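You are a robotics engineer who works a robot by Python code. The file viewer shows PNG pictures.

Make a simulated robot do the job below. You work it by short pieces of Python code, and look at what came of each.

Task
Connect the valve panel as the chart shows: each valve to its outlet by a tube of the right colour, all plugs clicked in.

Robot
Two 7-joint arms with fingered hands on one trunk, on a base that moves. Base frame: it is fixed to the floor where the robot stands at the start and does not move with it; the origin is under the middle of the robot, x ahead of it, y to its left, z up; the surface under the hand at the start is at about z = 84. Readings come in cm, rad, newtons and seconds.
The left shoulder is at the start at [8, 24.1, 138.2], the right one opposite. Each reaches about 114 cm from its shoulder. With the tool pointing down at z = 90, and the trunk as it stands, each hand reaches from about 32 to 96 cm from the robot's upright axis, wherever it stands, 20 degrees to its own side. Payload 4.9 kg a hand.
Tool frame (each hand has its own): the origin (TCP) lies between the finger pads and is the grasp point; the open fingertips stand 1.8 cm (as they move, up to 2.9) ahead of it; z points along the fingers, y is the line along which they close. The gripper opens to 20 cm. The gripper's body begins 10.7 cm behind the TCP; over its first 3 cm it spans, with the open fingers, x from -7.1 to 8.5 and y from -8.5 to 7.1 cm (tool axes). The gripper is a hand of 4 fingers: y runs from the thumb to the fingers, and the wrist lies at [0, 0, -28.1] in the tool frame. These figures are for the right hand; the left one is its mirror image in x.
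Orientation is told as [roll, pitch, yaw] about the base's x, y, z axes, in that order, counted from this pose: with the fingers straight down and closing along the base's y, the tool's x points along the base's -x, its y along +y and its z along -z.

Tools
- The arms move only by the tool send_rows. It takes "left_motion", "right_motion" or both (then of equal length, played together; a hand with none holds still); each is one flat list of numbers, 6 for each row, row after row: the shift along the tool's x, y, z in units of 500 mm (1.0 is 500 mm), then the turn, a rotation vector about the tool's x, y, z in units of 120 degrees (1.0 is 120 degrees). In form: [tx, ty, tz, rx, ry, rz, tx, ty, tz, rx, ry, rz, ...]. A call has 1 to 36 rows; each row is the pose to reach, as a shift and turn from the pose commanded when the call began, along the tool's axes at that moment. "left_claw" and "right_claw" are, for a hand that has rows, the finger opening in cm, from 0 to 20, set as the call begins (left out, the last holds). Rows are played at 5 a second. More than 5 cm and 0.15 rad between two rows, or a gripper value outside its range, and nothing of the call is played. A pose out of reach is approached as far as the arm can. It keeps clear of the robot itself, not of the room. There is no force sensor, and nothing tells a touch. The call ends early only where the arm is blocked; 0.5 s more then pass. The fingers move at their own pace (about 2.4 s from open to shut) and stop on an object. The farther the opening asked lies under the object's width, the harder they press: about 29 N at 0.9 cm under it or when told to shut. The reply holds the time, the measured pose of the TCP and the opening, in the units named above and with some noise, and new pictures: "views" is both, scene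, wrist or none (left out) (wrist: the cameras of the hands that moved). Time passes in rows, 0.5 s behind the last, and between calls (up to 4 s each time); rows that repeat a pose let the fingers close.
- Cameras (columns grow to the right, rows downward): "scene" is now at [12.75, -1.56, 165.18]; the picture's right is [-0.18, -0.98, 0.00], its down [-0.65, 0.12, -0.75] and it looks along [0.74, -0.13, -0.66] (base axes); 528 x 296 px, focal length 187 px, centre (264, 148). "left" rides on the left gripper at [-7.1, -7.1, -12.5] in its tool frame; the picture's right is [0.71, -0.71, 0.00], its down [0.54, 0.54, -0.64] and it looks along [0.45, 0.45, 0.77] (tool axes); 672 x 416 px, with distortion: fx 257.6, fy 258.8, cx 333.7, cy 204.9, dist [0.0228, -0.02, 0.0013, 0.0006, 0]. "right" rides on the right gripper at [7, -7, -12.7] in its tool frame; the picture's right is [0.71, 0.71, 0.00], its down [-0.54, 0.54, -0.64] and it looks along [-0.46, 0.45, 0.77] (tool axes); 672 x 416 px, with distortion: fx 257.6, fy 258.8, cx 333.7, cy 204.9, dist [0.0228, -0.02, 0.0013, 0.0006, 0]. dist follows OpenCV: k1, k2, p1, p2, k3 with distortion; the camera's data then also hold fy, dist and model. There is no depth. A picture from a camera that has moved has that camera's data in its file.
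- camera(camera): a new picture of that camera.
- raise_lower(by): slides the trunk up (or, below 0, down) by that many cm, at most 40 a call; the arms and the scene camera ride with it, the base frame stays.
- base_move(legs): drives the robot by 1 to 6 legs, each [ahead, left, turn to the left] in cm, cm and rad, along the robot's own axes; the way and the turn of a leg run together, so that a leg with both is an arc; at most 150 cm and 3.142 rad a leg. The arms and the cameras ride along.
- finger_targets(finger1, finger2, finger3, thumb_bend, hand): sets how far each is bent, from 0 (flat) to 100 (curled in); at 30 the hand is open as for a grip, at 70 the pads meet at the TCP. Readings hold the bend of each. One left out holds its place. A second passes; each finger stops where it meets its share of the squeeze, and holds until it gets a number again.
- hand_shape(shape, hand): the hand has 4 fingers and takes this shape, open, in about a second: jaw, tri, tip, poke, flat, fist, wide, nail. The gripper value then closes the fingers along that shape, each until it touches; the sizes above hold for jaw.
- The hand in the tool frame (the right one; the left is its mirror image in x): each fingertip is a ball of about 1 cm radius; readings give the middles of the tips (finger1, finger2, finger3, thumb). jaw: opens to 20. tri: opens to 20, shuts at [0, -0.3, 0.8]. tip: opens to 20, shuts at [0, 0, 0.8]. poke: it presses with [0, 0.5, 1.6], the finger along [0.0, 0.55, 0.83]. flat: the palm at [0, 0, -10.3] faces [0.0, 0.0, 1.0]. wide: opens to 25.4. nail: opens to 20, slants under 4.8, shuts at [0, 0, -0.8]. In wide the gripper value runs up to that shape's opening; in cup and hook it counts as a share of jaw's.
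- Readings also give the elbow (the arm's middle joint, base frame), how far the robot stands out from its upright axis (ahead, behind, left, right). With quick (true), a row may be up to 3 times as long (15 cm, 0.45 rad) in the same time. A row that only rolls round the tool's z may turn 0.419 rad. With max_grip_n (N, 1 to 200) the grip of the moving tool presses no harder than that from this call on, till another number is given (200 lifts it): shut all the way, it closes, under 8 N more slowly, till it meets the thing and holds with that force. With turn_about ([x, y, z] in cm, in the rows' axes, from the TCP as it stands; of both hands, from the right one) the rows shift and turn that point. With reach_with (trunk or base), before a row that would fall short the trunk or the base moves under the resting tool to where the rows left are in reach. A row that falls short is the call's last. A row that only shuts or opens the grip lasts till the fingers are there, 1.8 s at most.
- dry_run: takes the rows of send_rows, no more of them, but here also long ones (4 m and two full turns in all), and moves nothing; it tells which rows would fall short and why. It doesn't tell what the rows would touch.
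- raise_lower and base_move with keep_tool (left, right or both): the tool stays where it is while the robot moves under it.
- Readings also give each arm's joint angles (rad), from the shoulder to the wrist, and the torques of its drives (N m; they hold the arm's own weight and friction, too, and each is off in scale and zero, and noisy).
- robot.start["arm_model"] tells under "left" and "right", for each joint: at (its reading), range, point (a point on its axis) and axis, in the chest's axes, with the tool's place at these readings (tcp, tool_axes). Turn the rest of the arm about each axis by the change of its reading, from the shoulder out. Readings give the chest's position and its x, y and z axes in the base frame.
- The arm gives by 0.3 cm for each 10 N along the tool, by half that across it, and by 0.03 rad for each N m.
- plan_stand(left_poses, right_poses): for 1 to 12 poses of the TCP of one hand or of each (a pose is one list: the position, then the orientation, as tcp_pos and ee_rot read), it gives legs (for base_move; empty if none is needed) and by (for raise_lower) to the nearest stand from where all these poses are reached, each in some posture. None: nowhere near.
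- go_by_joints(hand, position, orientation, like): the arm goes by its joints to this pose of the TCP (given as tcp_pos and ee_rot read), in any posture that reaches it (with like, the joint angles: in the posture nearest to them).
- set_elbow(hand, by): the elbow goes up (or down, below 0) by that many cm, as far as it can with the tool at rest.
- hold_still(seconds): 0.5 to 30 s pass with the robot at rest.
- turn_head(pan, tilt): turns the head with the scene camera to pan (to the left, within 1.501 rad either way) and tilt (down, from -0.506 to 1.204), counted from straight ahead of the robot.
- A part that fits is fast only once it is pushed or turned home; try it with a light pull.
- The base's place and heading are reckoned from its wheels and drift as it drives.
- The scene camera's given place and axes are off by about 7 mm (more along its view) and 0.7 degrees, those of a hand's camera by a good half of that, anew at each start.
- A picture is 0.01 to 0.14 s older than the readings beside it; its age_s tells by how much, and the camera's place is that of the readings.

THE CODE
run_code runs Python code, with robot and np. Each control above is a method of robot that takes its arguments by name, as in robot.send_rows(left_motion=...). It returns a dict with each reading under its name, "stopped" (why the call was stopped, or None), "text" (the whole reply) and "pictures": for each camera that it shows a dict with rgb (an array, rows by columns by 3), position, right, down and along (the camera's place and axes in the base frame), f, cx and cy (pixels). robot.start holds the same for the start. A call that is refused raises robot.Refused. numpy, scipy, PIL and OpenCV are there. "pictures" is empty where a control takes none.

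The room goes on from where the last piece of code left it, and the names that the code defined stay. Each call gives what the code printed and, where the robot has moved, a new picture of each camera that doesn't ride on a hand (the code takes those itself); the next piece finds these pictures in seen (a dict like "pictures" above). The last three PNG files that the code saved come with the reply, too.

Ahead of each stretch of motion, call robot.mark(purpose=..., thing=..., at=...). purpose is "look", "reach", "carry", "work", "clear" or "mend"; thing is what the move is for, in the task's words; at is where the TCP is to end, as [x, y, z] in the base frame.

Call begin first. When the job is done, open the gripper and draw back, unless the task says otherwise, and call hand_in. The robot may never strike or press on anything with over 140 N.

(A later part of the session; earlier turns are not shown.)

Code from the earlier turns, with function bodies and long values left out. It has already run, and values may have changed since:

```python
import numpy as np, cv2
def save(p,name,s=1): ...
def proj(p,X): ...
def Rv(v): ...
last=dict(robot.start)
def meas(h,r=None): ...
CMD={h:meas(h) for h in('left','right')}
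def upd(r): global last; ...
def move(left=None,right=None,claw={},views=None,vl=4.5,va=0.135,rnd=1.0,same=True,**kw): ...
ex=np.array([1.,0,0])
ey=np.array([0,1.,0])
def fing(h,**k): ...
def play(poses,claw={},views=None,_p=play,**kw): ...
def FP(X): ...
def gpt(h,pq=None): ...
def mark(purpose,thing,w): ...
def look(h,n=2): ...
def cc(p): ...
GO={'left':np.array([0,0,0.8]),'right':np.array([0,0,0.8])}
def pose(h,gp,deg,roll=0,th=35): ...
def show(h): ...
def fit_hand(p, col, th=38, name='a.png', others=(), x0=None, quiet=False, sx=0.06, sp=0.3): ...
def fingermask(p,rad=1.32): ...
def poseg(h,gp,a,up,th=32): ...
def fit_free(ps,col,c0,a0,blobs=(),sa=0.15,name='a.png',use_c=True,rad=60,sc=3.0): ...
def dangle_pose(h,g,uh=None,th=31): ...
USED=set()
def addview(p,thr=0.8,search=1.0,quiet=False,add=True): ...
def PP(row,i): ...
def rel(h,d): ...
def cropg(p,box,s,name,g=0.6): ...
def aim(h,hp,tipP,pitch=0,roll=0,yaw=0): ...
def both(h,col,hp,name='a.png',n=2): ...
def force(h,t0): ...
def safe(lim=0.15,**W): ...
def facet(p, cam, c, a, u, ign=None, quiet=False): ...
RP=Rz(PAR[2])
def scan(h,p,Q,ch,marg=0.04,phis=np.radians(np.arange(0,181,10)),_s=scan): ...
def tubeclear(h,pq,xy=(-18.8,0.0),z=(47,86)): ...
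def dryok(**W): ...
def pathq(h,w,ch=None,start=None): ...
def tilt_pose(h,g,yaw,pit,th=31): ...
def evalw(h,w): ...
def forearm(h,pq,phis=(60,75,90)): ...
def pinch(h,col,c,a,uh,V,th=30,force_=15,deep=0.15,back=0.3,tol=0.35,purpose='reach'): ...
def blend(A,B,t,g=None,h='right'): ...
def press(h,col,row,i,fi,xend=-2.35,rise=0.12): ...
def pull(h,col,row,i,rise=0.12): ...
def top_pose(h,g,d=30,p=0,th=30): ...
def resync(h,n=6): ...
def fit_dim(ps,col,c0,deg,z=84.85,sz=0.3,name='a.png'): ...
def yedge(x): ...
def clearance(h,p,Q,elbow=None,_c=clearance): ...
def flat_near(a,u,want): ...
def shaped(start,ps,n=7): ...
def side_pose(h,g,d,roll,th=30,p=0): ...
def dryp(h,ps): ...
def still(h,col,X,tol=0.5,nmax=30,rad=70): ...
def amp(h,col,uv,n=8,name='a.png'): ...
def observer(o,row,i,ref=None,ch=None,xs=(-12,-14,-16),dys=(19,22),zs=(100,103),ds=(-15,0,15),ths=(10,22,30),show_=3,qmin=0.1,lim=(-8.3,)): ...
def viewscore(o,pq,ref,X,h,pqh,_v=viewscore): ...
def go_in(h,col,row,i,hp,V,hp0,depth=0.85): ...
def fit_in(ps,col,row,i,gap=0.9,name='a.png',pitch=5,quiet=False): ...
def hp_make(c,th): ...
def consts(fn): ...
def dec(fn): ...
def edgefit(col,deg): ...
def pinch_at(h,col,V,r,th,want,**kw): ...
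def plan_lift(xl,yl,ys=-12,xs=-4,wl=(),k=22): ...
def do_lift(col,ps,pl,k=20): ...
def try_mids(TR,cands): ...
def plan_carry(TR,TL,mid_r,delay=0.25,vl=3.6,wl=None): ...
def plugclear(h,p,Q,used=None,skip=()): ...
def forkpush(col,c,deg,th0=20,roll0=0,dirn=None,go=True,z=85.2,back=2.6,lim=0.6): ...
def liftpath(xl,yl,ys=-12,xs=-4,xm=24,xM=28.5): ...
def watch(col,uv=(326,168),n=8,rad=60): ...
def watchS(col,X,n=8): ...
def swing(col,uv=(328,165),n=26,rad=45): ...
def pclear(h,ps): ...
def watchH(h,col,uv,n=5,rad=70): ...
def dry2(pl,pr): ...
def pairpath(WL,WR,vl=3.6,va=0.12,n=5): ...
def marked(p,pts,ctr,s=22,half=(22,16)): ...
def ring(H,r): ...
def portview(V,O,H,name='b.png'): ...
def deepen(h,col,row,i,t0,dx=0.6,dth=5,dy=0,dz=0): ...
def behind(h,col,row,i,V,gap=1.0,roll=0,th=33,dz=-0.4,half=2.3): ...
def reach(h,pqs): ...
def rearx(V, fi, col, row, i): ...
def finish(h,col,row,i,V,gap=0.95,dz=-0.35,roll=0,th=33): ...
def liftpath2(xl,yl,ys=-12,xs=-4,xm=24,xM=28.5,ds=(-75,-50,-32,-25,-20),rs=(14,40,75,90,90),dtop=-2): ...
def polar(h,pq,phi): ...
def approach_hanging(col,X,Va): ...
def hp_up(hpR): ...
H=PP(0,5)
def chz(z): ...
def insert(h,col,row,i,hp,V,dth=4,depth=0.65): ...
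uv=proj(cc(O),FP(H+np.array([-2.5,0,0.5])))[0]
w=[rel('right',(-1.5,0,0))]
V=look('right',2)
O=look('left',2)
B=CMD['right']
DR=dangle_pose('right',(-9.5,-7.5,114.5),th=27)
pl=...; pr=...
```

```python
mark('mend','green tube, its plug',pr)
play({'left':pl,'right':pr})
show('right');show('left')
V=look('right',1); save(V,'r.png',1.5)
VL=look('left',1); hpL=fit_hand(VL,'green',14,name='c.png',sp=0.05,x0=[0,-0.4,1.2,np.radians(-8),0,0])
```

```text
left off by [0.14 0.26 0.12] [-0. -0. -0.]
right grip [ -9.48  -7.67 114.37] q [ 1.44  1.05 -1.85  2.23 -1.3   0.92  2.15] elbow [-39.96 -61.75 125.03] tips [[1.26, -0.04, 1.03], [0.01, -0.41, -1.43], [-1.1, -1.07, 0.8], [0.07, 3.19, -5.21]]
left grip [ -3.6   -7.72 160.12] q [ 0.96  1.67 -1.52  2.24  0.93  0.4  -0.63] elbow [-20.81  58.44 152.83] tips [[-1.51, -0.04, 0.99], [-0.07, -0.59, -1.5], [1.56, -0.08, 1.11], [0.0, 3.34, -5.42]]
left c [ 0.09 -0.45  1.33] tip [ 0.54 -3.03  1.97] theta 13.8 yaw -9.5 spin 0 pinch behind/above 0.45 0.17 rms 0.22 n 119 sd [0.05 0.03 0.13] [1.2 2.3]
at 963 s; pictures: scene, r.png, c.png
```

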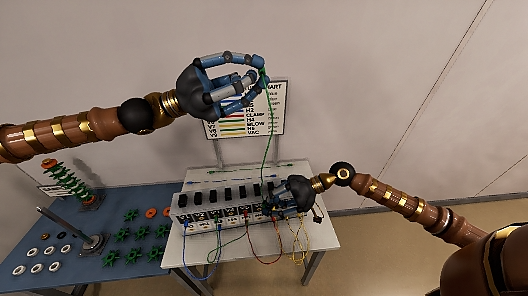

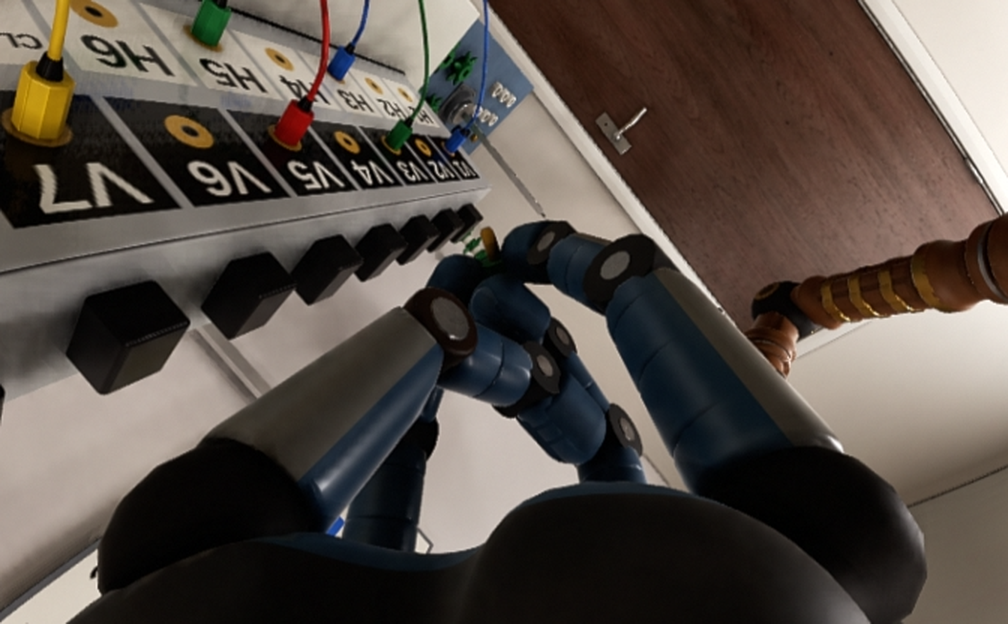

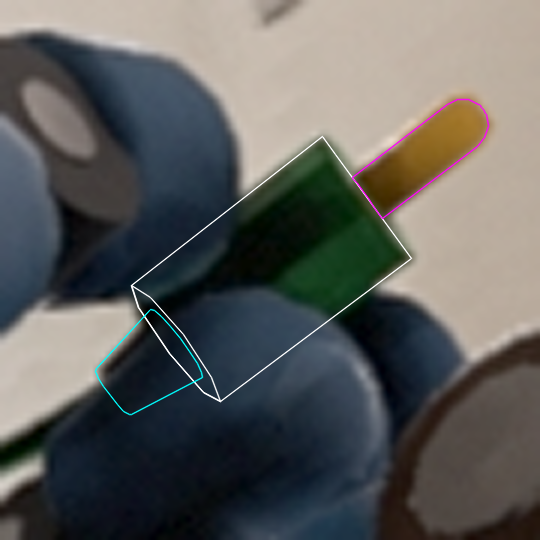

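```python
fing('right',finger1=62.5,finger3=62.5)
w=[dangle_pose('right',(-9.7,-10.0,112.8),th=27)]
safe(right=w); move(right=w,vl=1.2)
Vk=watchH('right','green',(335,165),n=4,rad=40); save(Vk,'r.png',1.5)
r=fit_free([Vk],'green',(-9.7,-7.3,112.4),(0,0,-1),sa=0.25,sc=1.2,use_c=True)
c,a,u=r
u2=facet(Vk,cc(Vk),FP(c),RP@a,RP@u,fingermask(Vk)); print(flat_near(a,u,-ey),flat_near(a,u2[0]@RP,-ey))
VL=look('left',1); hpL=fit_hand(VL,'green',14,name='c.png',sp=0.05,x0=[0.05,-0.45,1.3,np.radians(-9),0,0])
```

```text
right [64.0, 81.0, 64.0, 100.0] [[2.37, -0.02, 0.91], [0.01, -0.55, -1.59], [-2.15, -0.1, 0.99], [-0.12, 3.33, -5.41]] 6.03
right 1 rows {} unreach [] end [ 30 110]
hands gap 29.5 max grip dist 47.2
[[345.6, 179.2], [347.4, 178.9], [348.7, 178.3], [349.6, 178.0]]
green [ -9.3   -6.43 112.98] a [-0.21 -0.06 -0.97] u [-0.64 -0.74  0.19] rms 0.22 n 104 sd [0.18 0.08 0.02] [ 0.4  3.5 19.1]
facet: turn 2.3 contrast 2.4 rows 12
[ 0.06 -1.    0.05] [ 0.03 -1.    0.05]
left c [ 0.23 -0.34  1.7 ] tip [-0.03 -3.03  1.59] theta -2.3 yaw 5.7 spin -25 pinch behind/above 0.18 0.64 rms 0.6 n 103 sd [0.1  0.06 0.19] [1.  1.7]
at 975 s; pictures: scene, r.png, a.png, c.png
```

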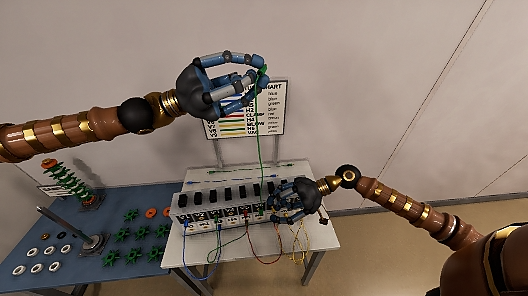

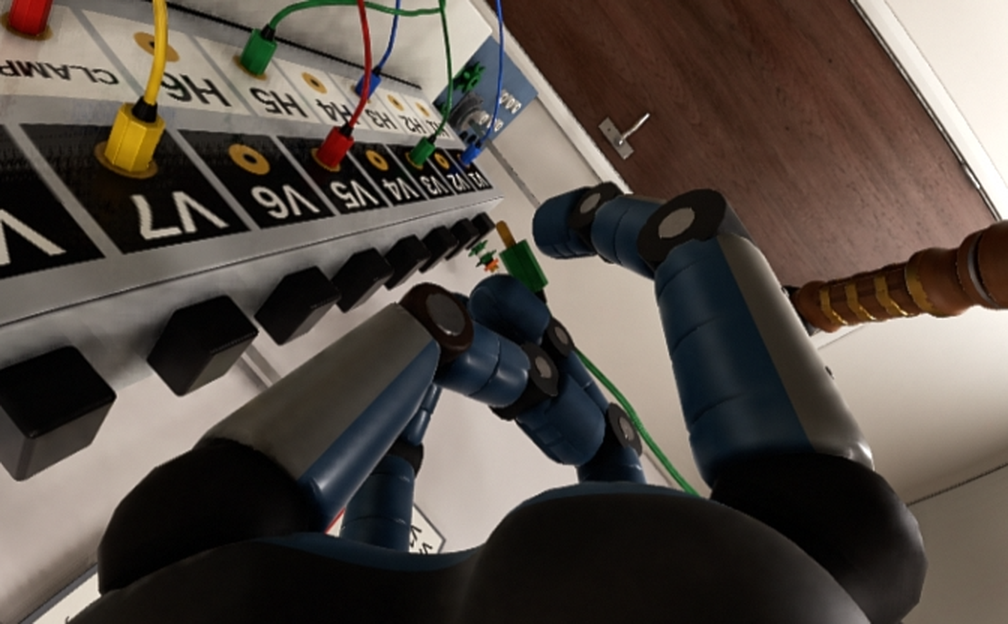

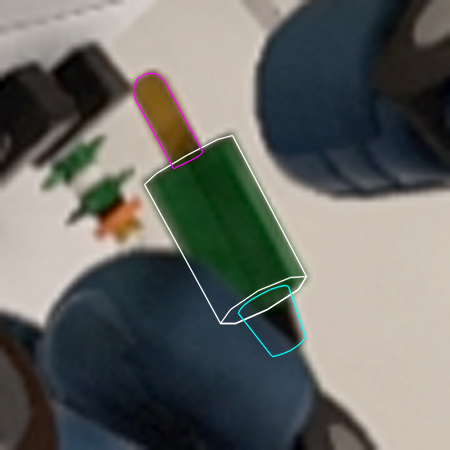

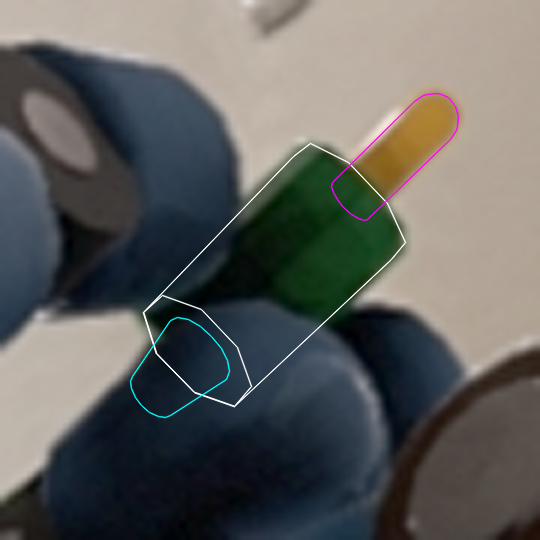

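```python
hpR=pinch('right','green',c+np.array([0,0.1,0]),a,np.array([0.05,-1,0.05]),Vk,th=27,deep=0.4,tol=0.22,pre=1.2,purpose='mend')
VL=look('left',1); hpL=fit_hand(VL,'green',28,name='c.png',sp=0.05,x0=[0.05,-0.4,1.4,np.radians(-9),0,0])
```

```text
right 4 rows {} unreach [] end [ 30 110]
hands gap 26.3 max grip dist 47.0
right c [-0.56 -0.58  1.08] tip [-0.72 -2.71  2.73] theta 37.8 yaw 3.5 spin 15 pinch behind/above 0.59 -0.03 rms 0.38 n 114 sd [0.13 0.09 0.27] [0.9 1.4]
offset x,along,up -0.56 0.34 -0.39
right [67.0, 80.0, 67.0, 100.0] [[1.66, 0.04, 0.9], [0.01, -0.4, -1.37], [-1.62, -0.07, 0.92], [0.01, 3.28, -5.32]] 5.74
spacing 2.99 [[1.59, -0.08, 1.14], [-0.02, -0.49, -1.5], [-1.4, -0.08, 1.16], [0.01, 3.28, -5.32]]
right c [0.11 0.02 1.64] tip [-0.11 -2.14  3.24] theta 36.5 yaw 4.6 spin -1 pinch behind/above 0.21 0.45 rms 0.34 n 84 sd [0.08 0.07 0.18] [0.8 1.4]
facet: turn 1.4 contrast 1.3 rows 4
left c [ 0.15 -0.38  1.62] tip [ 0.58 -2.5   3.24] theta 36.9 yaw -9.3 spin -5 pinch behind/above 0.53 0.24 rms 0.32 n 96 sd [0.07 0.05 0.14] [0.7 1.1]
at 990 s; pictures: scene, a.png, b.png, c.png
```

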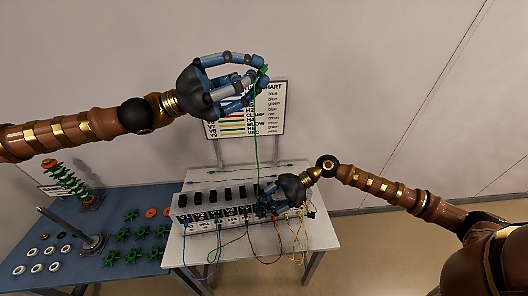

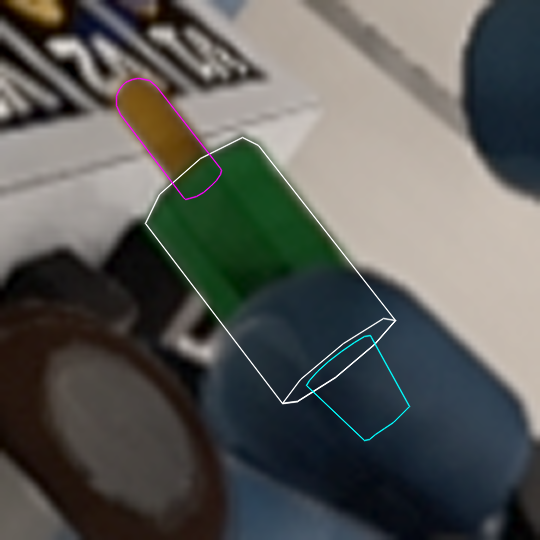

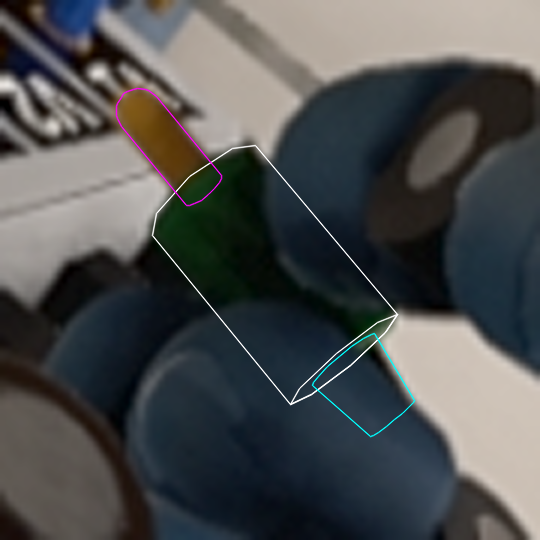

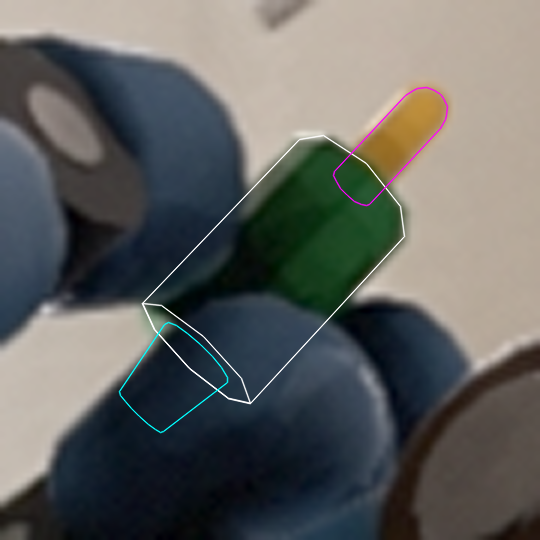

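```python
wl=[side_pose('left',(-3.5,-8,160),30,90)]
safe(left=wl); assert dryok(left=wl)
mark('mend','green tube, its plug',[CMD['right']])
move(left=wl,va=0.08)
fing('right',finger1=63,finger3=63)
w=[rel('right',(0,-2.0,0))]
move(right=w,vl=1.0)
Vk=watchH('right','green',(340,170),n=4,rad=40); save(Vk,'r.png',1.5)
r=fit_free([Vk],'green',gpt('right')+np.array([0,1.5,-0.3]),(-0.2,0.1,-0.97),sa=0.25,sc=1.2,use_c=True)
c,a,u=r
u2=facet(Vk,cc(Vk),FP(c),RP@a,RP@u,fingermask(Vk)); print(flat_near(a,u,-ey),flat_near(a,u2[0]@RP,-ey),gpt('right'))
```

```text
left 4 rows {} unreach [] end [ 30 110]
hands gap 26.9 max grip dist 47.0
right [62.0, 80.0, 63.0, 100.0] [[2.73, -0.04, 1.18], [0.02, -0.44, -1.44], [-2.49, -0.1, 1.1], [0.01, 3.28, -5.32]] 6.22
[[340.0, 176.6], [338.8, 176.7], [338.6, 176.9], [338.2, 177.0]]
green [ -8.34  -5.51 112.73] a [-0.17  0.13 -0.98] u [-0.71 -0.7   0.03] rms 0.25 n 110 sd [0.21 0.1  0.04] [0.4 1.9 9.7]
facet: turn -14.9 contrast 1.3 rows 4
[-0.02 -0.99 -0.12] [ 0.24 -0.96 -0.16] [ -8.71  -7.53 112.76]
at 1000 s; pictures: scene, r.png, a.png
```

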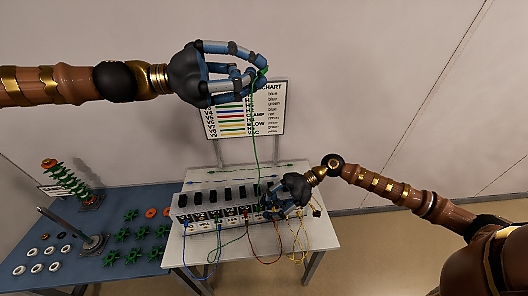

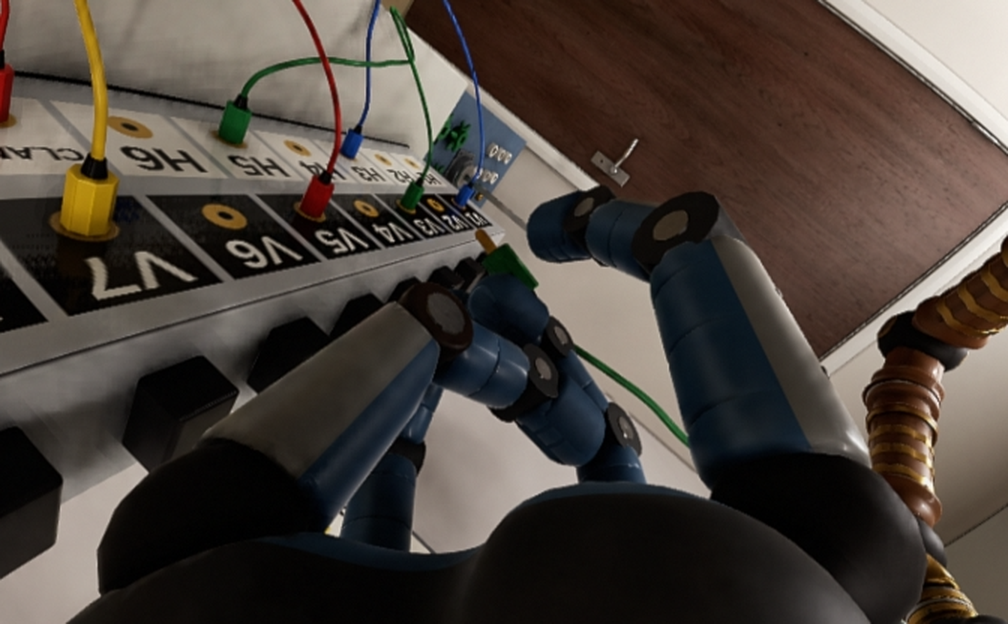

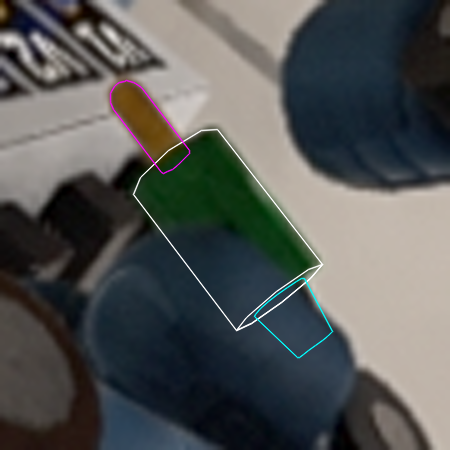

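```python
def pinch2(h,col,c,a,uh,th=26,deep=0.38,back=0.35,pre=1.2,purpose='reach',tol=0.2):
    a=np.array(a,float); a/=np.linalg.norm(a); uh=np.array(uh,float); uh-=a*(uh@a); uh/=np.linalg.norm(uh)
    g=np.array(c)-a*back
    w=[poseg(h,g+uh*pre,a,uh,th),poseg(h,g-uh*deep,a,uh,th)]
    d=CMD[h][0]-meas(h)[0]; d=d if np.linalg.norm(d)<0.5 else d*0
    w=[(p+0.6*d,Q) for p,Q in w]
    safe(**{h:w}); assert dryok(**{h:w})
    mark(purpose,col+' tube, its plug',w)
    move(**{h:w},vl=1.4,max_grip_n=15)
    for it in range(3):
        V0=look(h,2); hp=fit_hand(V0,col,th,sx=0.3,name='a.png',sp=0.05)
        a0=hp['a']; u0=np.cross(a0,ex); u0*=np.sign(-u0[2]); u0/=np.linalg.norm(u0)
        e=hp['c']-(GO[h]+a0*back+u0*deep); tr=np.degrees(np.arcsin(a0[2]))
        print('offset x,along,up',e[0].round(2),(e@a0).round(2),(e@u0).round(2),'theta',round(tr,1))
        if abs(e[0])<0.5 and abs(e@a0)<0.3 and -tol<e@u0<0.3 and tr<31: break
        assert np.linalg.norm(e)<1.5 and it<2,'no good pinch pose'
        p,Q=CMD[h]; gp=p+Q@(GO[h]+e)
        Q2=Q@Rv(np.array([-np.radians(tr-th),0,0])) if tr>=29 else Q
        move(**{h:[(gp-Q2@GO[h],Q2)]},vl=1.0,va=0.08)
    fing(h,finger1=70,finger3=70)
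    for k in range(4):
        T=np.array(last[h+'_fingertips']); s=np.linalg.norm(T[0]-T[2])
        if s<3.25: break
        upd(robot.hold_still(seconds=0.5))
    print('spacing',round(s,2))
    return fit_hand(look(h,2),col,th,name='b.png',sp=0.05)
# sign check for the tilt correction: a plug at theta 36 must read 26 after it
a36=hp_make([0,0,0],36)['a']; print(np.degrees(np.arcsin((Rv(np.array([-np.radians(10),0,0])).T@a36)[2])))
hpR=pinch2('right','green',c,a,(0.08,-0.99,-0.14),th=25,purpose='mend')
VL=look('left',1); hpL=fit_hand(VL,'green',33,name='c.png',sp=0.05,x0=[0.1,-0.4,1.5,np.radians(-9),0,0]); print(VL['tips'])
```

```text
26.000000000000004
right 4 rows {'valves': 5.0} unreach [] end [ 30 100]
hands gap 29.8 max grip dist 47.0
right c [-0.16 -0.48  0.71] tip [-0.15 -2.96  1.77] theta 23.3 yaw -0.2 spin 3 pinch behind/above 0.38 -0.25 rms 0.15 n 137 sd [0.06 0.04 0.13] [0.7 1.4]
offset x,along,up -0.16 0.06 -0.1 theta 23.3
right [67.0, 80.0, 67.0, 100.0] [[1.64, 0.06, 1.04], [0.01, -0.49, -1.49], [-1.57, 0.05, 0.91], [-0.02, 3.28, -5.21]] 5.77
spacing 3.21
right c [ 0.01 -0.62  1.04] tip [-0.05 -3.11  2.09] theta 22.8 yaw 1.2 spin 3 pinch behind/above 0.65 -0.2 rms 0.17 n 117 sd [0.07 0.04 0.14] [0.8 1.5]
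left c [ 0.11 -0.41  1.54] tip [ 0.53 -2.54  3.15] theta 36.7 yaw -9.0 spin -1 pinch behind/above 0.5 0.16 rms 0.17 n 95 sd [0.06 0.04 0.12] [0.6 1.1]
[[-1.54 -0.16  1.13]
 [-0.07 -0.59 -1.5 ]
 [ 1.56 -0.08  1.11]
 [ 0.    3.34 -5.42]]
at 1010 s; pictures: scene, a.png, b.png, c.png
```

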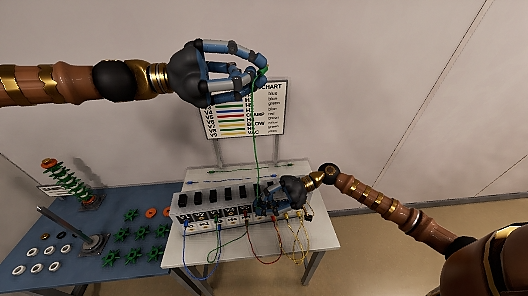

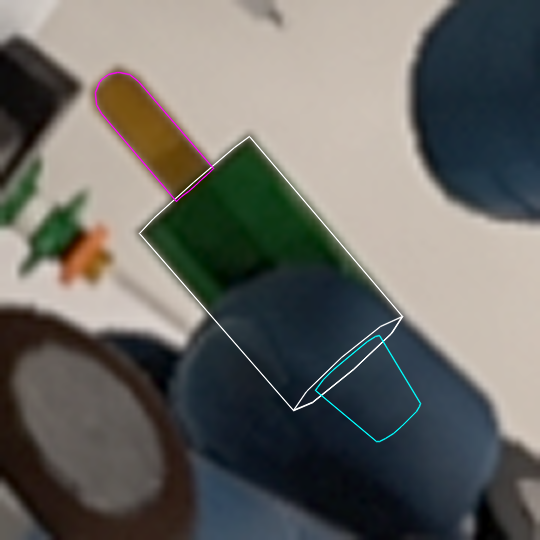

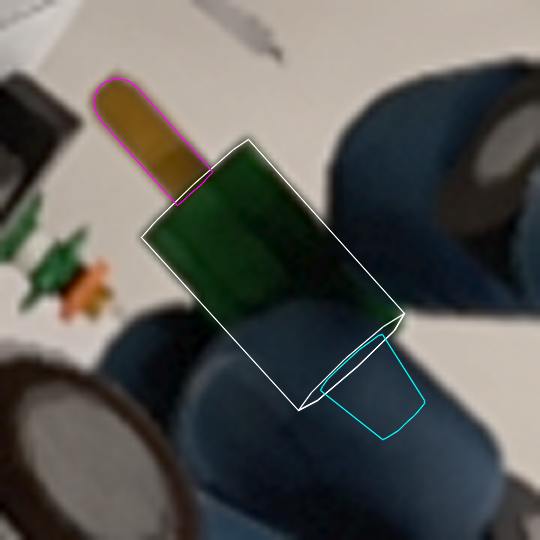

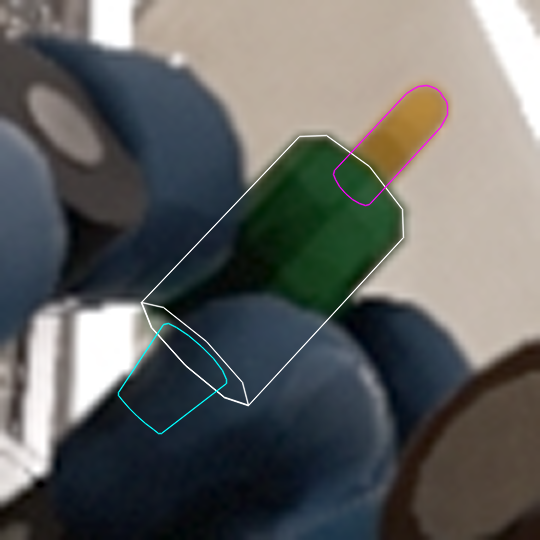

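```python
H=PP(1,7)
hpA=hp_make([0.03,-0.42,1.5],33); a_=hpA['a']+np.array([0.06,0,0]); hpA['a']=a_/np.linalg.norm(a_); hpA['tip']=hpA['c']+2.7*hpA['a']
TL=aim('left',hpA,H+np.array([-1.5,0,0]),pitch=-2)
TO=side_pose('right',(-10,H[1]-16.3,98),0,28,22)
A=CMD['left'];B=CMD['right']
WL=[blend(A,TL,0.12,g=np.array([-5,-8,142.]),h='left'),blend(A,TL,0.45,g=np.array([-6,-12,119.]),h='left'),blend(A,TL,0.9,g=np.array([-6.3,-18.3,102.]),h='left'),TL]
WR=[blend(B,TO,0.25,g=np.array([-10.5,-20,113.])),blend(B,TO,0.75,g=np.array([-10.5,-33,106.])),TO,TO]
pl,pr,ok=pairpath(WL,WR,n=3); print(len(pl))
if ok:
    mark('carry','green tube, plug to V8',pl)
    play({'left':pl,'right':pr}); show('right')
    hp,V,O=both('left','green',hpA)
    portview(V,O,H); save(O,'r.png',1.5); print(H,len(V['ports']),len(O['ports']))
```

```text
left 25 rows {'panel': 3.8} unreach []
right 25 rows {'valves': 5.4} unreach []
hands gap 4.4 max grip dist 45.9
True True {(1, 8): (2.2, 1.9), (1, 6): (2.6, 2.1)} {}
25
right off by [ 0.21 -0.15 -0.3 ] [ 0.   -0.   -0.01]
right grip [ -9.74 -35.41  97.7 ] q [ 1.78  1.35 -2.17  2.23 -1.92  0.68  0.59] elbow [-54.62 -67.14 136.21] tips [[1.58, -0.03, 1.06], [-0.03, -0.5, -1.59], [-1.62, 0.06, 1.08], [0.02, 3.32, -5.44]]
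left tip [ -1.77 -19.06  97.4 ] yaw -2.5 pitch -5.6 | tool tip [ 0.3  -2.62  3.04] theta 36.4 behind 0.51 rms 0.17 [95, 50]
[  0.   -19.16  97.47] 1 0
at 1018 s; pictures: scene, a.png, b.png, r.png
```

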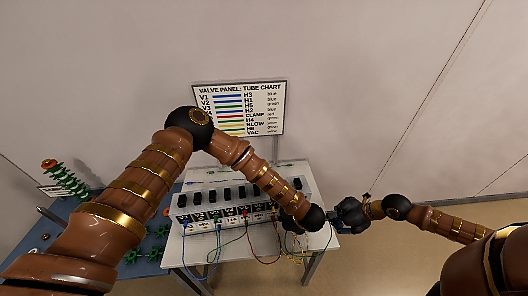

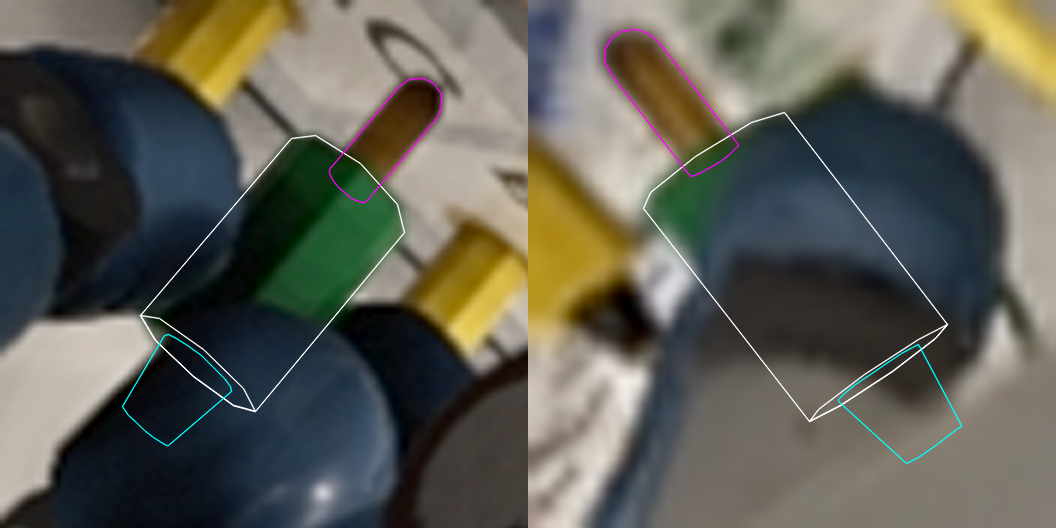

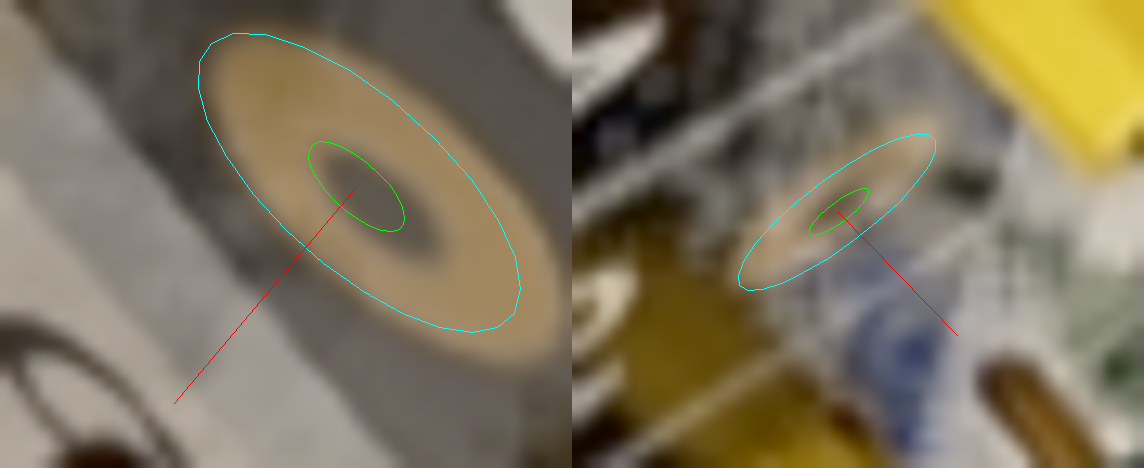

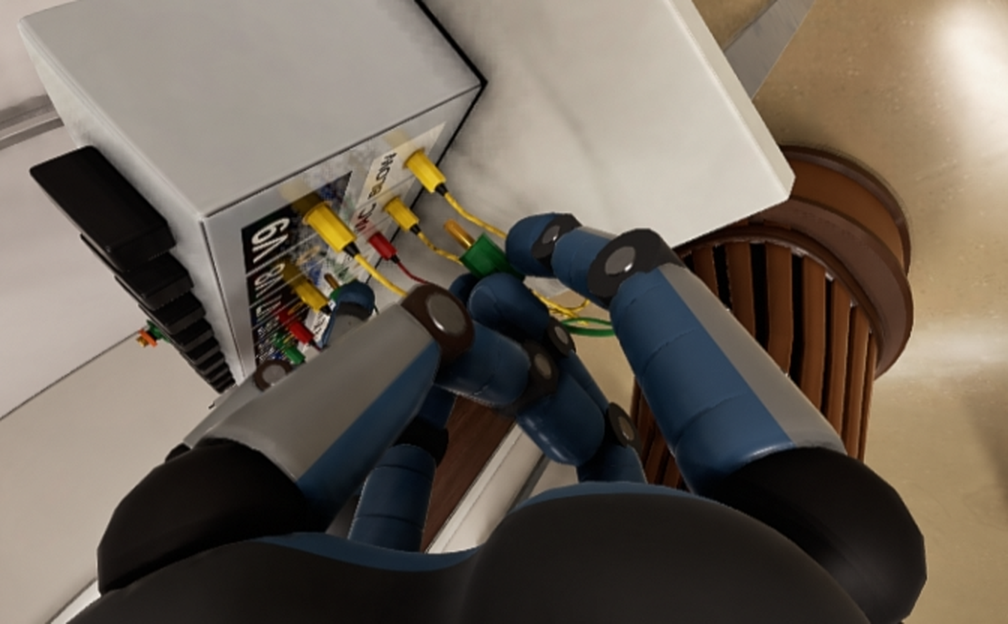

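```python
t0=np.array(last['left_joint torques'])
fi,V,O=go_in('left','green',1,7,hp,V,hp,depth=0.75)
print(force('left',t0)); portview(V,O,H,'c.png')
```

```text
left tip [ -1.81 -19.01  97.51] yaw -3.0 pitch -6.7 | tool tip [ 0.25 -2.64  2.93] theta 37.4 behind 0.45 rms 0.11 [93]
left 1 rows {'panel': 1.2, 'valves': 3.5} unreach [] end [ 30 120]
hands gap 5.2 max grip dist 18.0
gap 1.01 yaw 3.3 pitch 0.3 rear [ -3.5  -19.38  97.46] grip pt [ -2.78 -19.31  97.82] rms 0.22 [31, 9] shift [-0.03  0.15 -0.06]
[[-1.64, 0.21, 1.11], [-0.07, -0.59, -1.5], [1.51, 0.11, 1.05], [0.0, 3.34, -5.42]] [ -2.61 -19.38  97.85] [ -2.39 -19.42  97.83]
[ 4.4 -1.1 -1.1]
at 1020 s; pictures: scene, a.png, b.png, c.png
```

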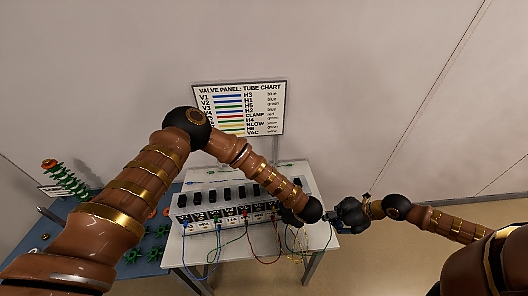

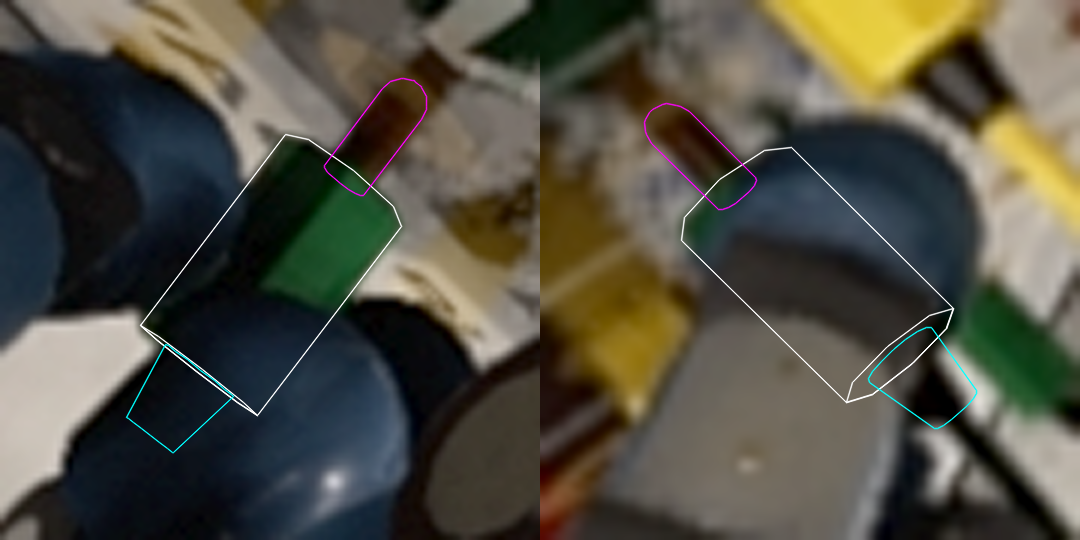

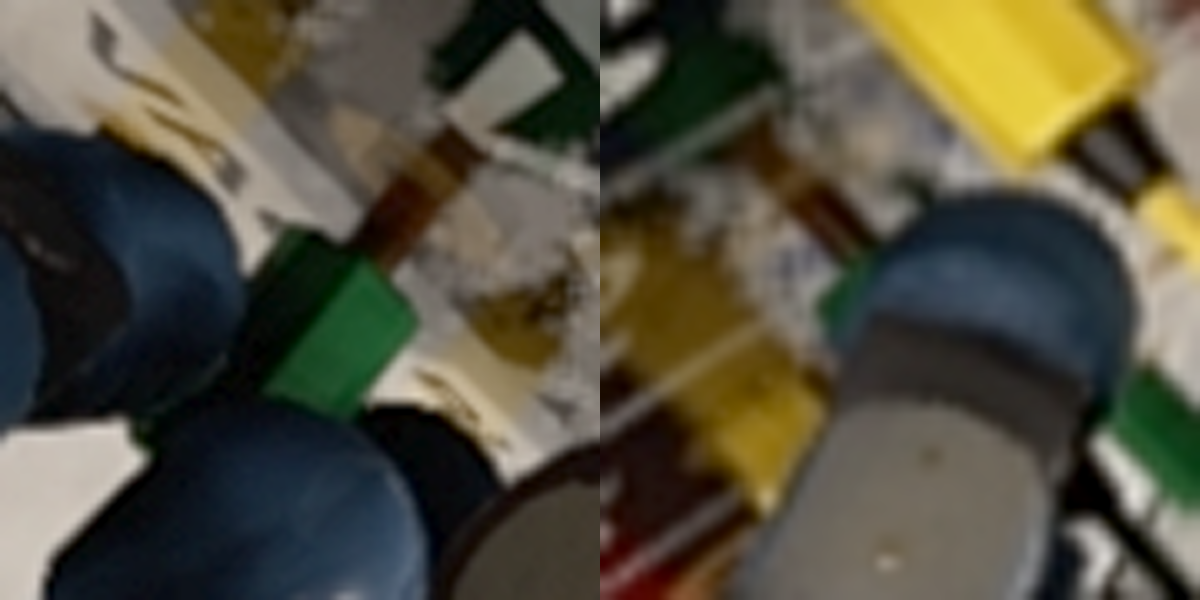

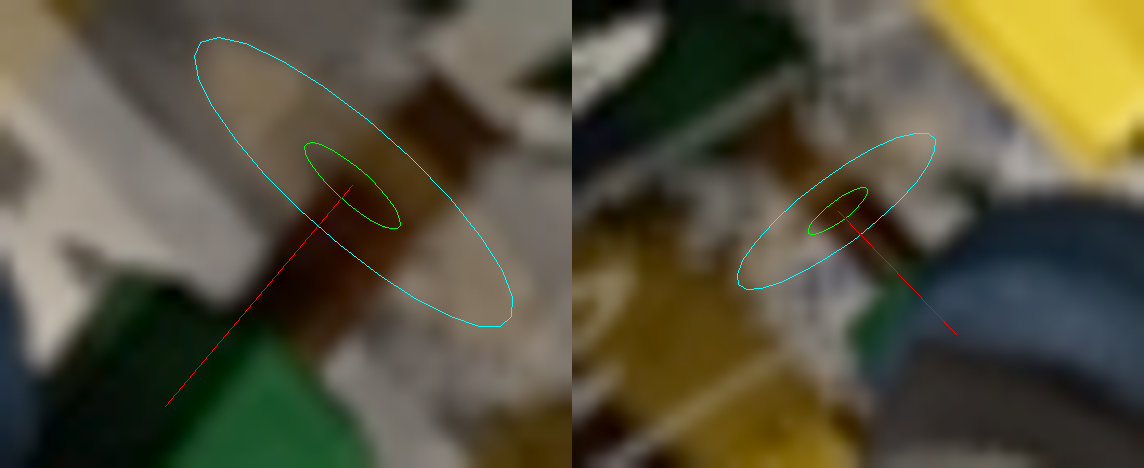

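```python
w=[rel('left',(0.18,0.1,-0.2))]
safe(0.1,left=w); move(left=w,vl=0.3); print(force('left',t0))
V=look('left',1); addview(V,quiet=True,add=False)
fi,V,O=finish('left','green',1,7,V,gap=1.0)
print(USED)
```

```text
left 1 rows {'panel': 1.0, 'valves': 3.3} unreach [] end [ 30 120]
hands gap 5.2 max grip dist 18.2
left off by [0.01 0.2  0.25] [ 0.    0.   -0.01]
[ 4.4 -0.6 -3. ]
left 1 rows {'panel': 3.4, 'valves': 5.7} unreach [] end [ 30 120]
hands gap 4.7 max grip dist 17.6
left [62.0, 81.0, 62.0, 100.0] [[-2.7, 0.03, 1.15], [-0.07, -0.59, -1.5], [2.61, -0.05, 1.15], [0.0, 3.34, -5.42]] 6.3
gap 0.95 yaw -1.6 pitch 4.8 rear [ -3.44 -19.08  97.18] grip pt [ -4.55 -18.91  97.3 ] rms 0.18 [82, 36] shift [-0.06  0.11 -0.11]
cover 1.0
left off by [0.26 0.2  0.09] [-0.  0.  0.]
left [69.0, 81.0, 70.0, 100.0] [[-1.17, 0.0, 0.74], [-0.01, -0.6, -1.58], [0.88, -0.01, 0.71], [0.0, 3.34, -5.42]] 5.54
left off by [-0.52  0.67  0.1 ] [ 0.    0.01 -0.  ]
force [19.  -2.6 -1.6] [-1.16, 0.22, 0.95] [0.87, 0.14, 0.69]
gap 0.00 yaw 0.1 pitch 0.8 rear [ -2.5  -19.17  97.44] grip pt [ -3.11 -19.28  97.42] rms 0.23 [67, 32] shift [-0.18  0.11 -0.12]
gap 0.08 yaw -1.1 pitch -3.7 rear [ -2.57 -19.12  97.64] grip pt [ -3.99 -19.18  97.32] rms 0.25 [76, 31] shift [-0.16  0.13 -0.03]
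tips [-1.1, -0.61, 0.74] [0.88, -0.61, 0.64]
rear [-2.38, -2.38, -2.38]
{(0, 7), (1, 2), (0, 4), (1, 8), (1, 4), (0, 6), (0, 2), (1, 7), (1, 0), (1, 6), (0, 8)}
at 1029 s; pictures: scene, c.png, a.png, b.png
```

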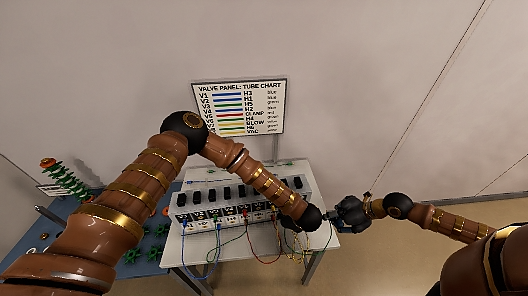

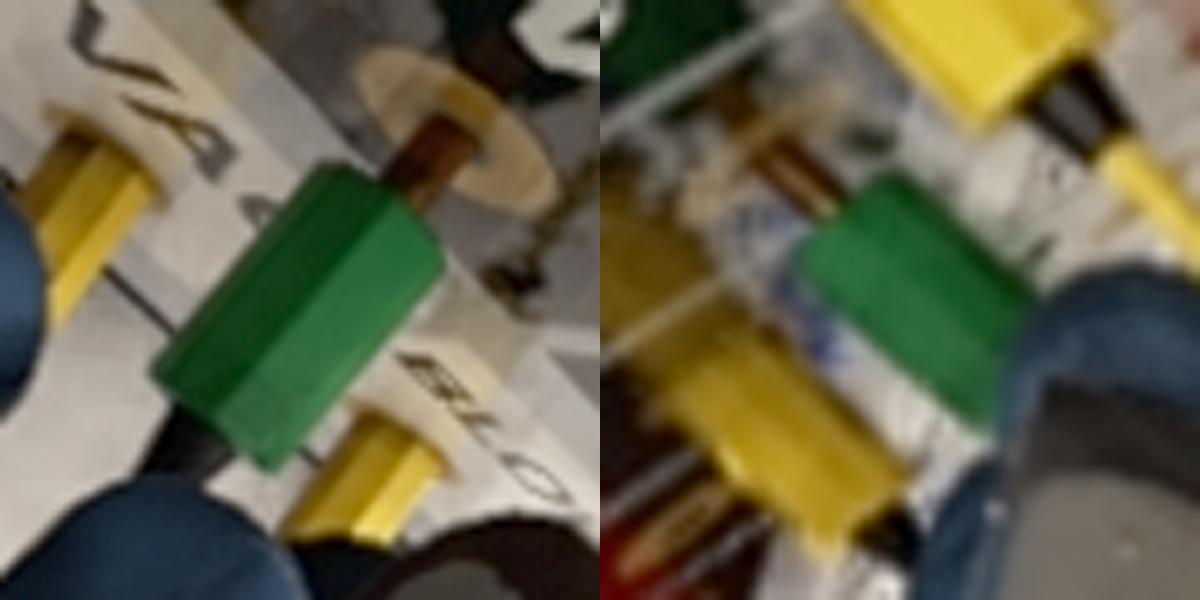

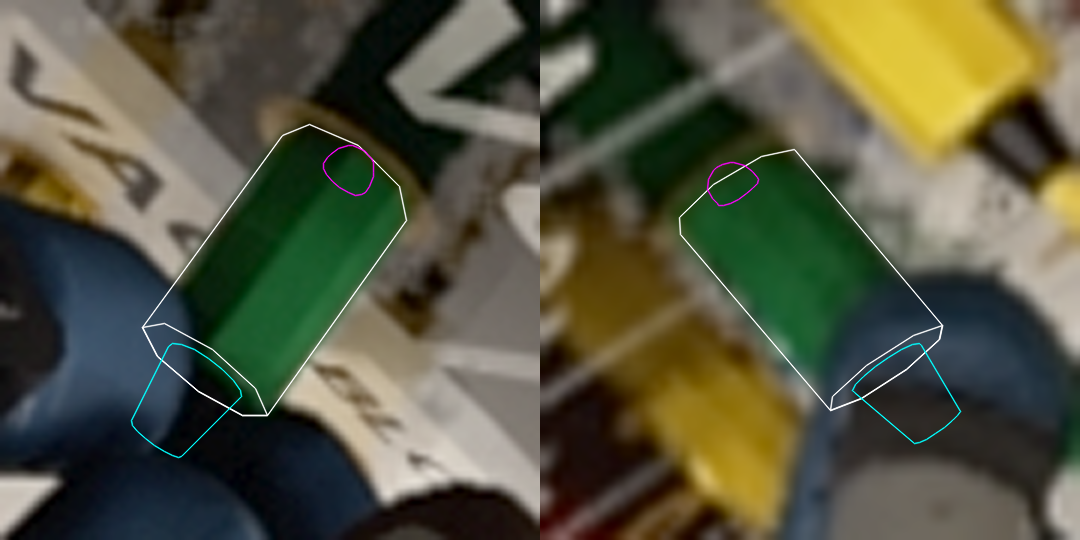

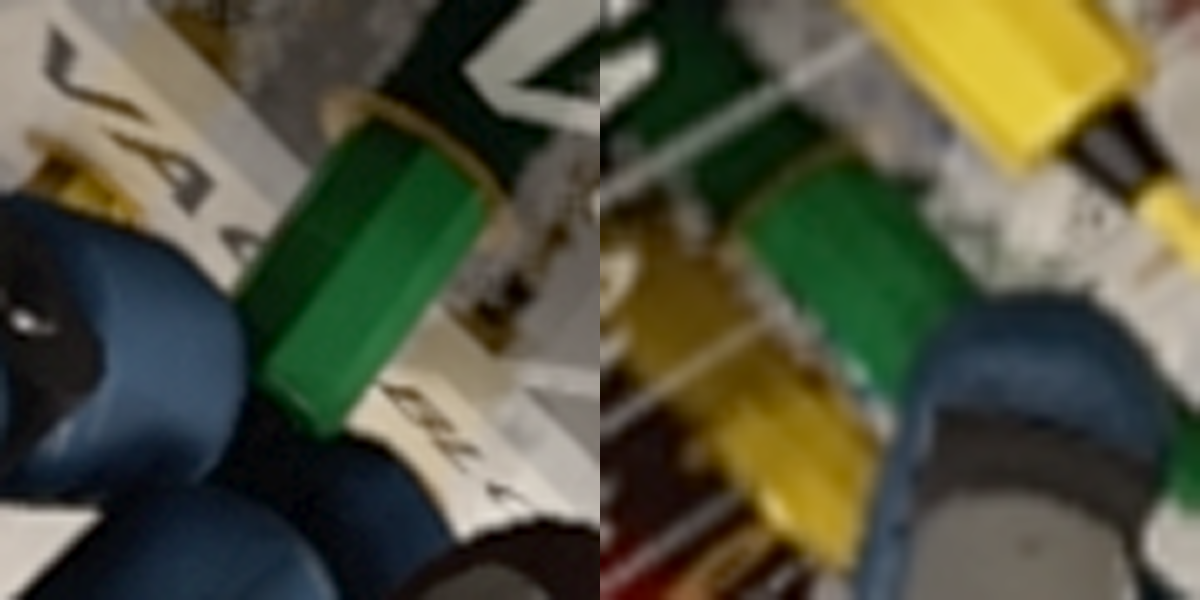

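```python
VR=look('right',1); hpR=fit_hand(VR,'green',20,name='c.png',sp=0.05,x0=[0,-0.6,1.05,0,0,0])
H=PP(0,5); thp=np.degrees(np.arcsin(hpR['a'][2]))
TR=aim('right',hpR,H+np.array([-1.3,0,0]),pitch=max(2,28-thp))
TL=side_pose('left',(-13,H[1]+18,99.5),0,0,18)
B=CMD['right']
WL=[rel('left',(-1.5,1,4.5)),side_pose('left',(-10,-3,102.5),0,0,24),TL,TL]
WR=[blend(B,TR,0.1,g=np.array([-10.5,-34,100.])),blend(B,TR,0.6,g=np.array([-10.5,-22,101.5])),blend(B,TR,1.0,g=np.array([-7,-7,98.])),TR]
pl,pr,ok=pairpath(WL,WR,vl=3.0,n=3); print(len(pl))
if ok:
    mark('clear','green tube, plug in V8',WL[:1])
    fing('left',finger1=65,finger3=65)
    mark('carry','green tube, plug to H6',pr)
    play({'left':pl,'right':pr},max_grip_n=15); show('right')
    hp,V,O=both('right','green',hpR)
    portview(V,O,H); print(H,len(V['ports']),len(O['ports']))
    print([reach('right',[pose('right',H+np.array([x,0,0]),0,0,th) for x in (-2.3,-4.5)]) for th in (30,33)])
```

```text
right c [-0.02 -0.6   1.01] tip [-0.26 -3.16  1.84] theta 18.0 yaw 5.1 spin 3 pinch behind/above 0.56 -0.25 rms 0.31 n 119 sd [0.08 0.05 0.15] [1.6 3.1]
left 20 rows {'panel': 2.9, 'valves': 5.2} unreach []
right 20 rows {'panel': 3.1, 'valves': 5.8, 'table': 3.3} unreach [8]
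hands gap 3.3 max grip dist 22.7
False True {(1, 8): (1.9, 1.8), (1, 7): (1.5, 1.7), (1, 6): (1.9, 1.8)} {(1, 6): (3.3, -0.0), (1, 4): (2.6, -0.8), (0, 4): (1.4, 1.1), (0, 6): (2.0, 1.4)}
20
at 1029 s; pictures: scene, c.png
```

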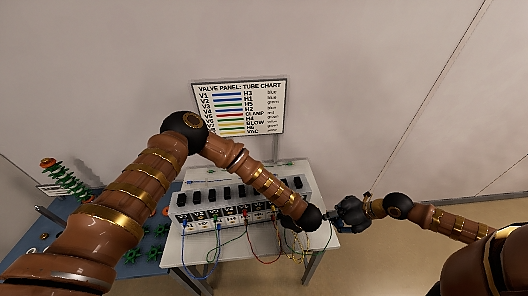

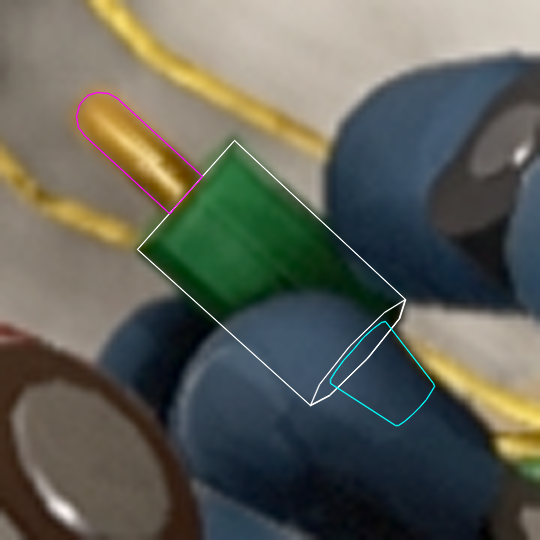

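```python
WR=[blend(B,TR,0.05,g=np.array([-9.5,-34,100.])),blend(B,TR,0.3,g=np.array([-8.5,-21,101.5])),blend(B,TR,1.0,g=np.array([-6.5,-7,98.5])),TR]
pl,pr,ok=pairpath(WL,WR,vl=3.0,n=3); print(len(pl))
if ok:
    mark('clear','green tube, plug in V8',WL[:1])
    fing('left',finger1=65,finger3=65)
    mark('carry','green tube, plug to H6',pr)
    play({'left':pl,'right':pr},max_grip_n=15); show('right')
    hp,V,O=both('right','green',hpR)
    portview(V,O,H); print(H,len(V['ports']),len(O['ports']))
    print([reach('right',[pose('right',H+np.array([x,0,0]),0,0,th) for x in (-2.3,-4.5)]) for th in (30,33)])
```

```text
left 20 rows {'panel': 2.9, 'valves': 5.2} unreach []
right 20 rows {'panel': 3.1, 'valves': 5.8, 'table': 3.3} unreach []
hands gap 3.4 max grip dist 22.7
True True {(1, 8): (1.9, 1.8), (1, 7): (1.5, 1.7), (1, 6): (1.9, 1.8)} {(1, 6): (2.8, -0.1), (1, 4): (2.4, -0.8), (0, 4): (1.4, 1.1), (0, 6): (2.0, 1.4)}
20
left [65.0, 81.0, 65.0, 100.0] [[-2.19, 0.06, 0.69], [-0.01, -0.6, -1.58], [2.27, -0.02, 0.81], [0.0, 3.34, -5.42]] 5.83
left off by [0.24 0.19 0.01] [ 0.  0. -0.]
right off by [ 0.32 -0.06 -0.14] [-0.   -0.01 -0.  ]
right grip [-4.32 -6.16 88.32] q [ 0.74  1.01 -2.16  2.12 -2.85  1.51  1.75] elbow [-19.89 -45.73 121.7 ] tips [[1.58, -0.03, 1.06], [0.14, -0.52, -1.54], [-1.62, 0.06, 1.08], [-0.03, 3.23, -5.24]]
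right tip [-1.22 -6.32 89.11] yaw -0.7 pitch 15.0 | tool tip [-0.15 -3.27  1.55] theta 13.4 behind 0.60 rms 0.30 [109, 61]
[ 0.   -6.39 89.02] 3 3
[True, True]
at 1036 s; pictures: scene, a.png, b.png
```

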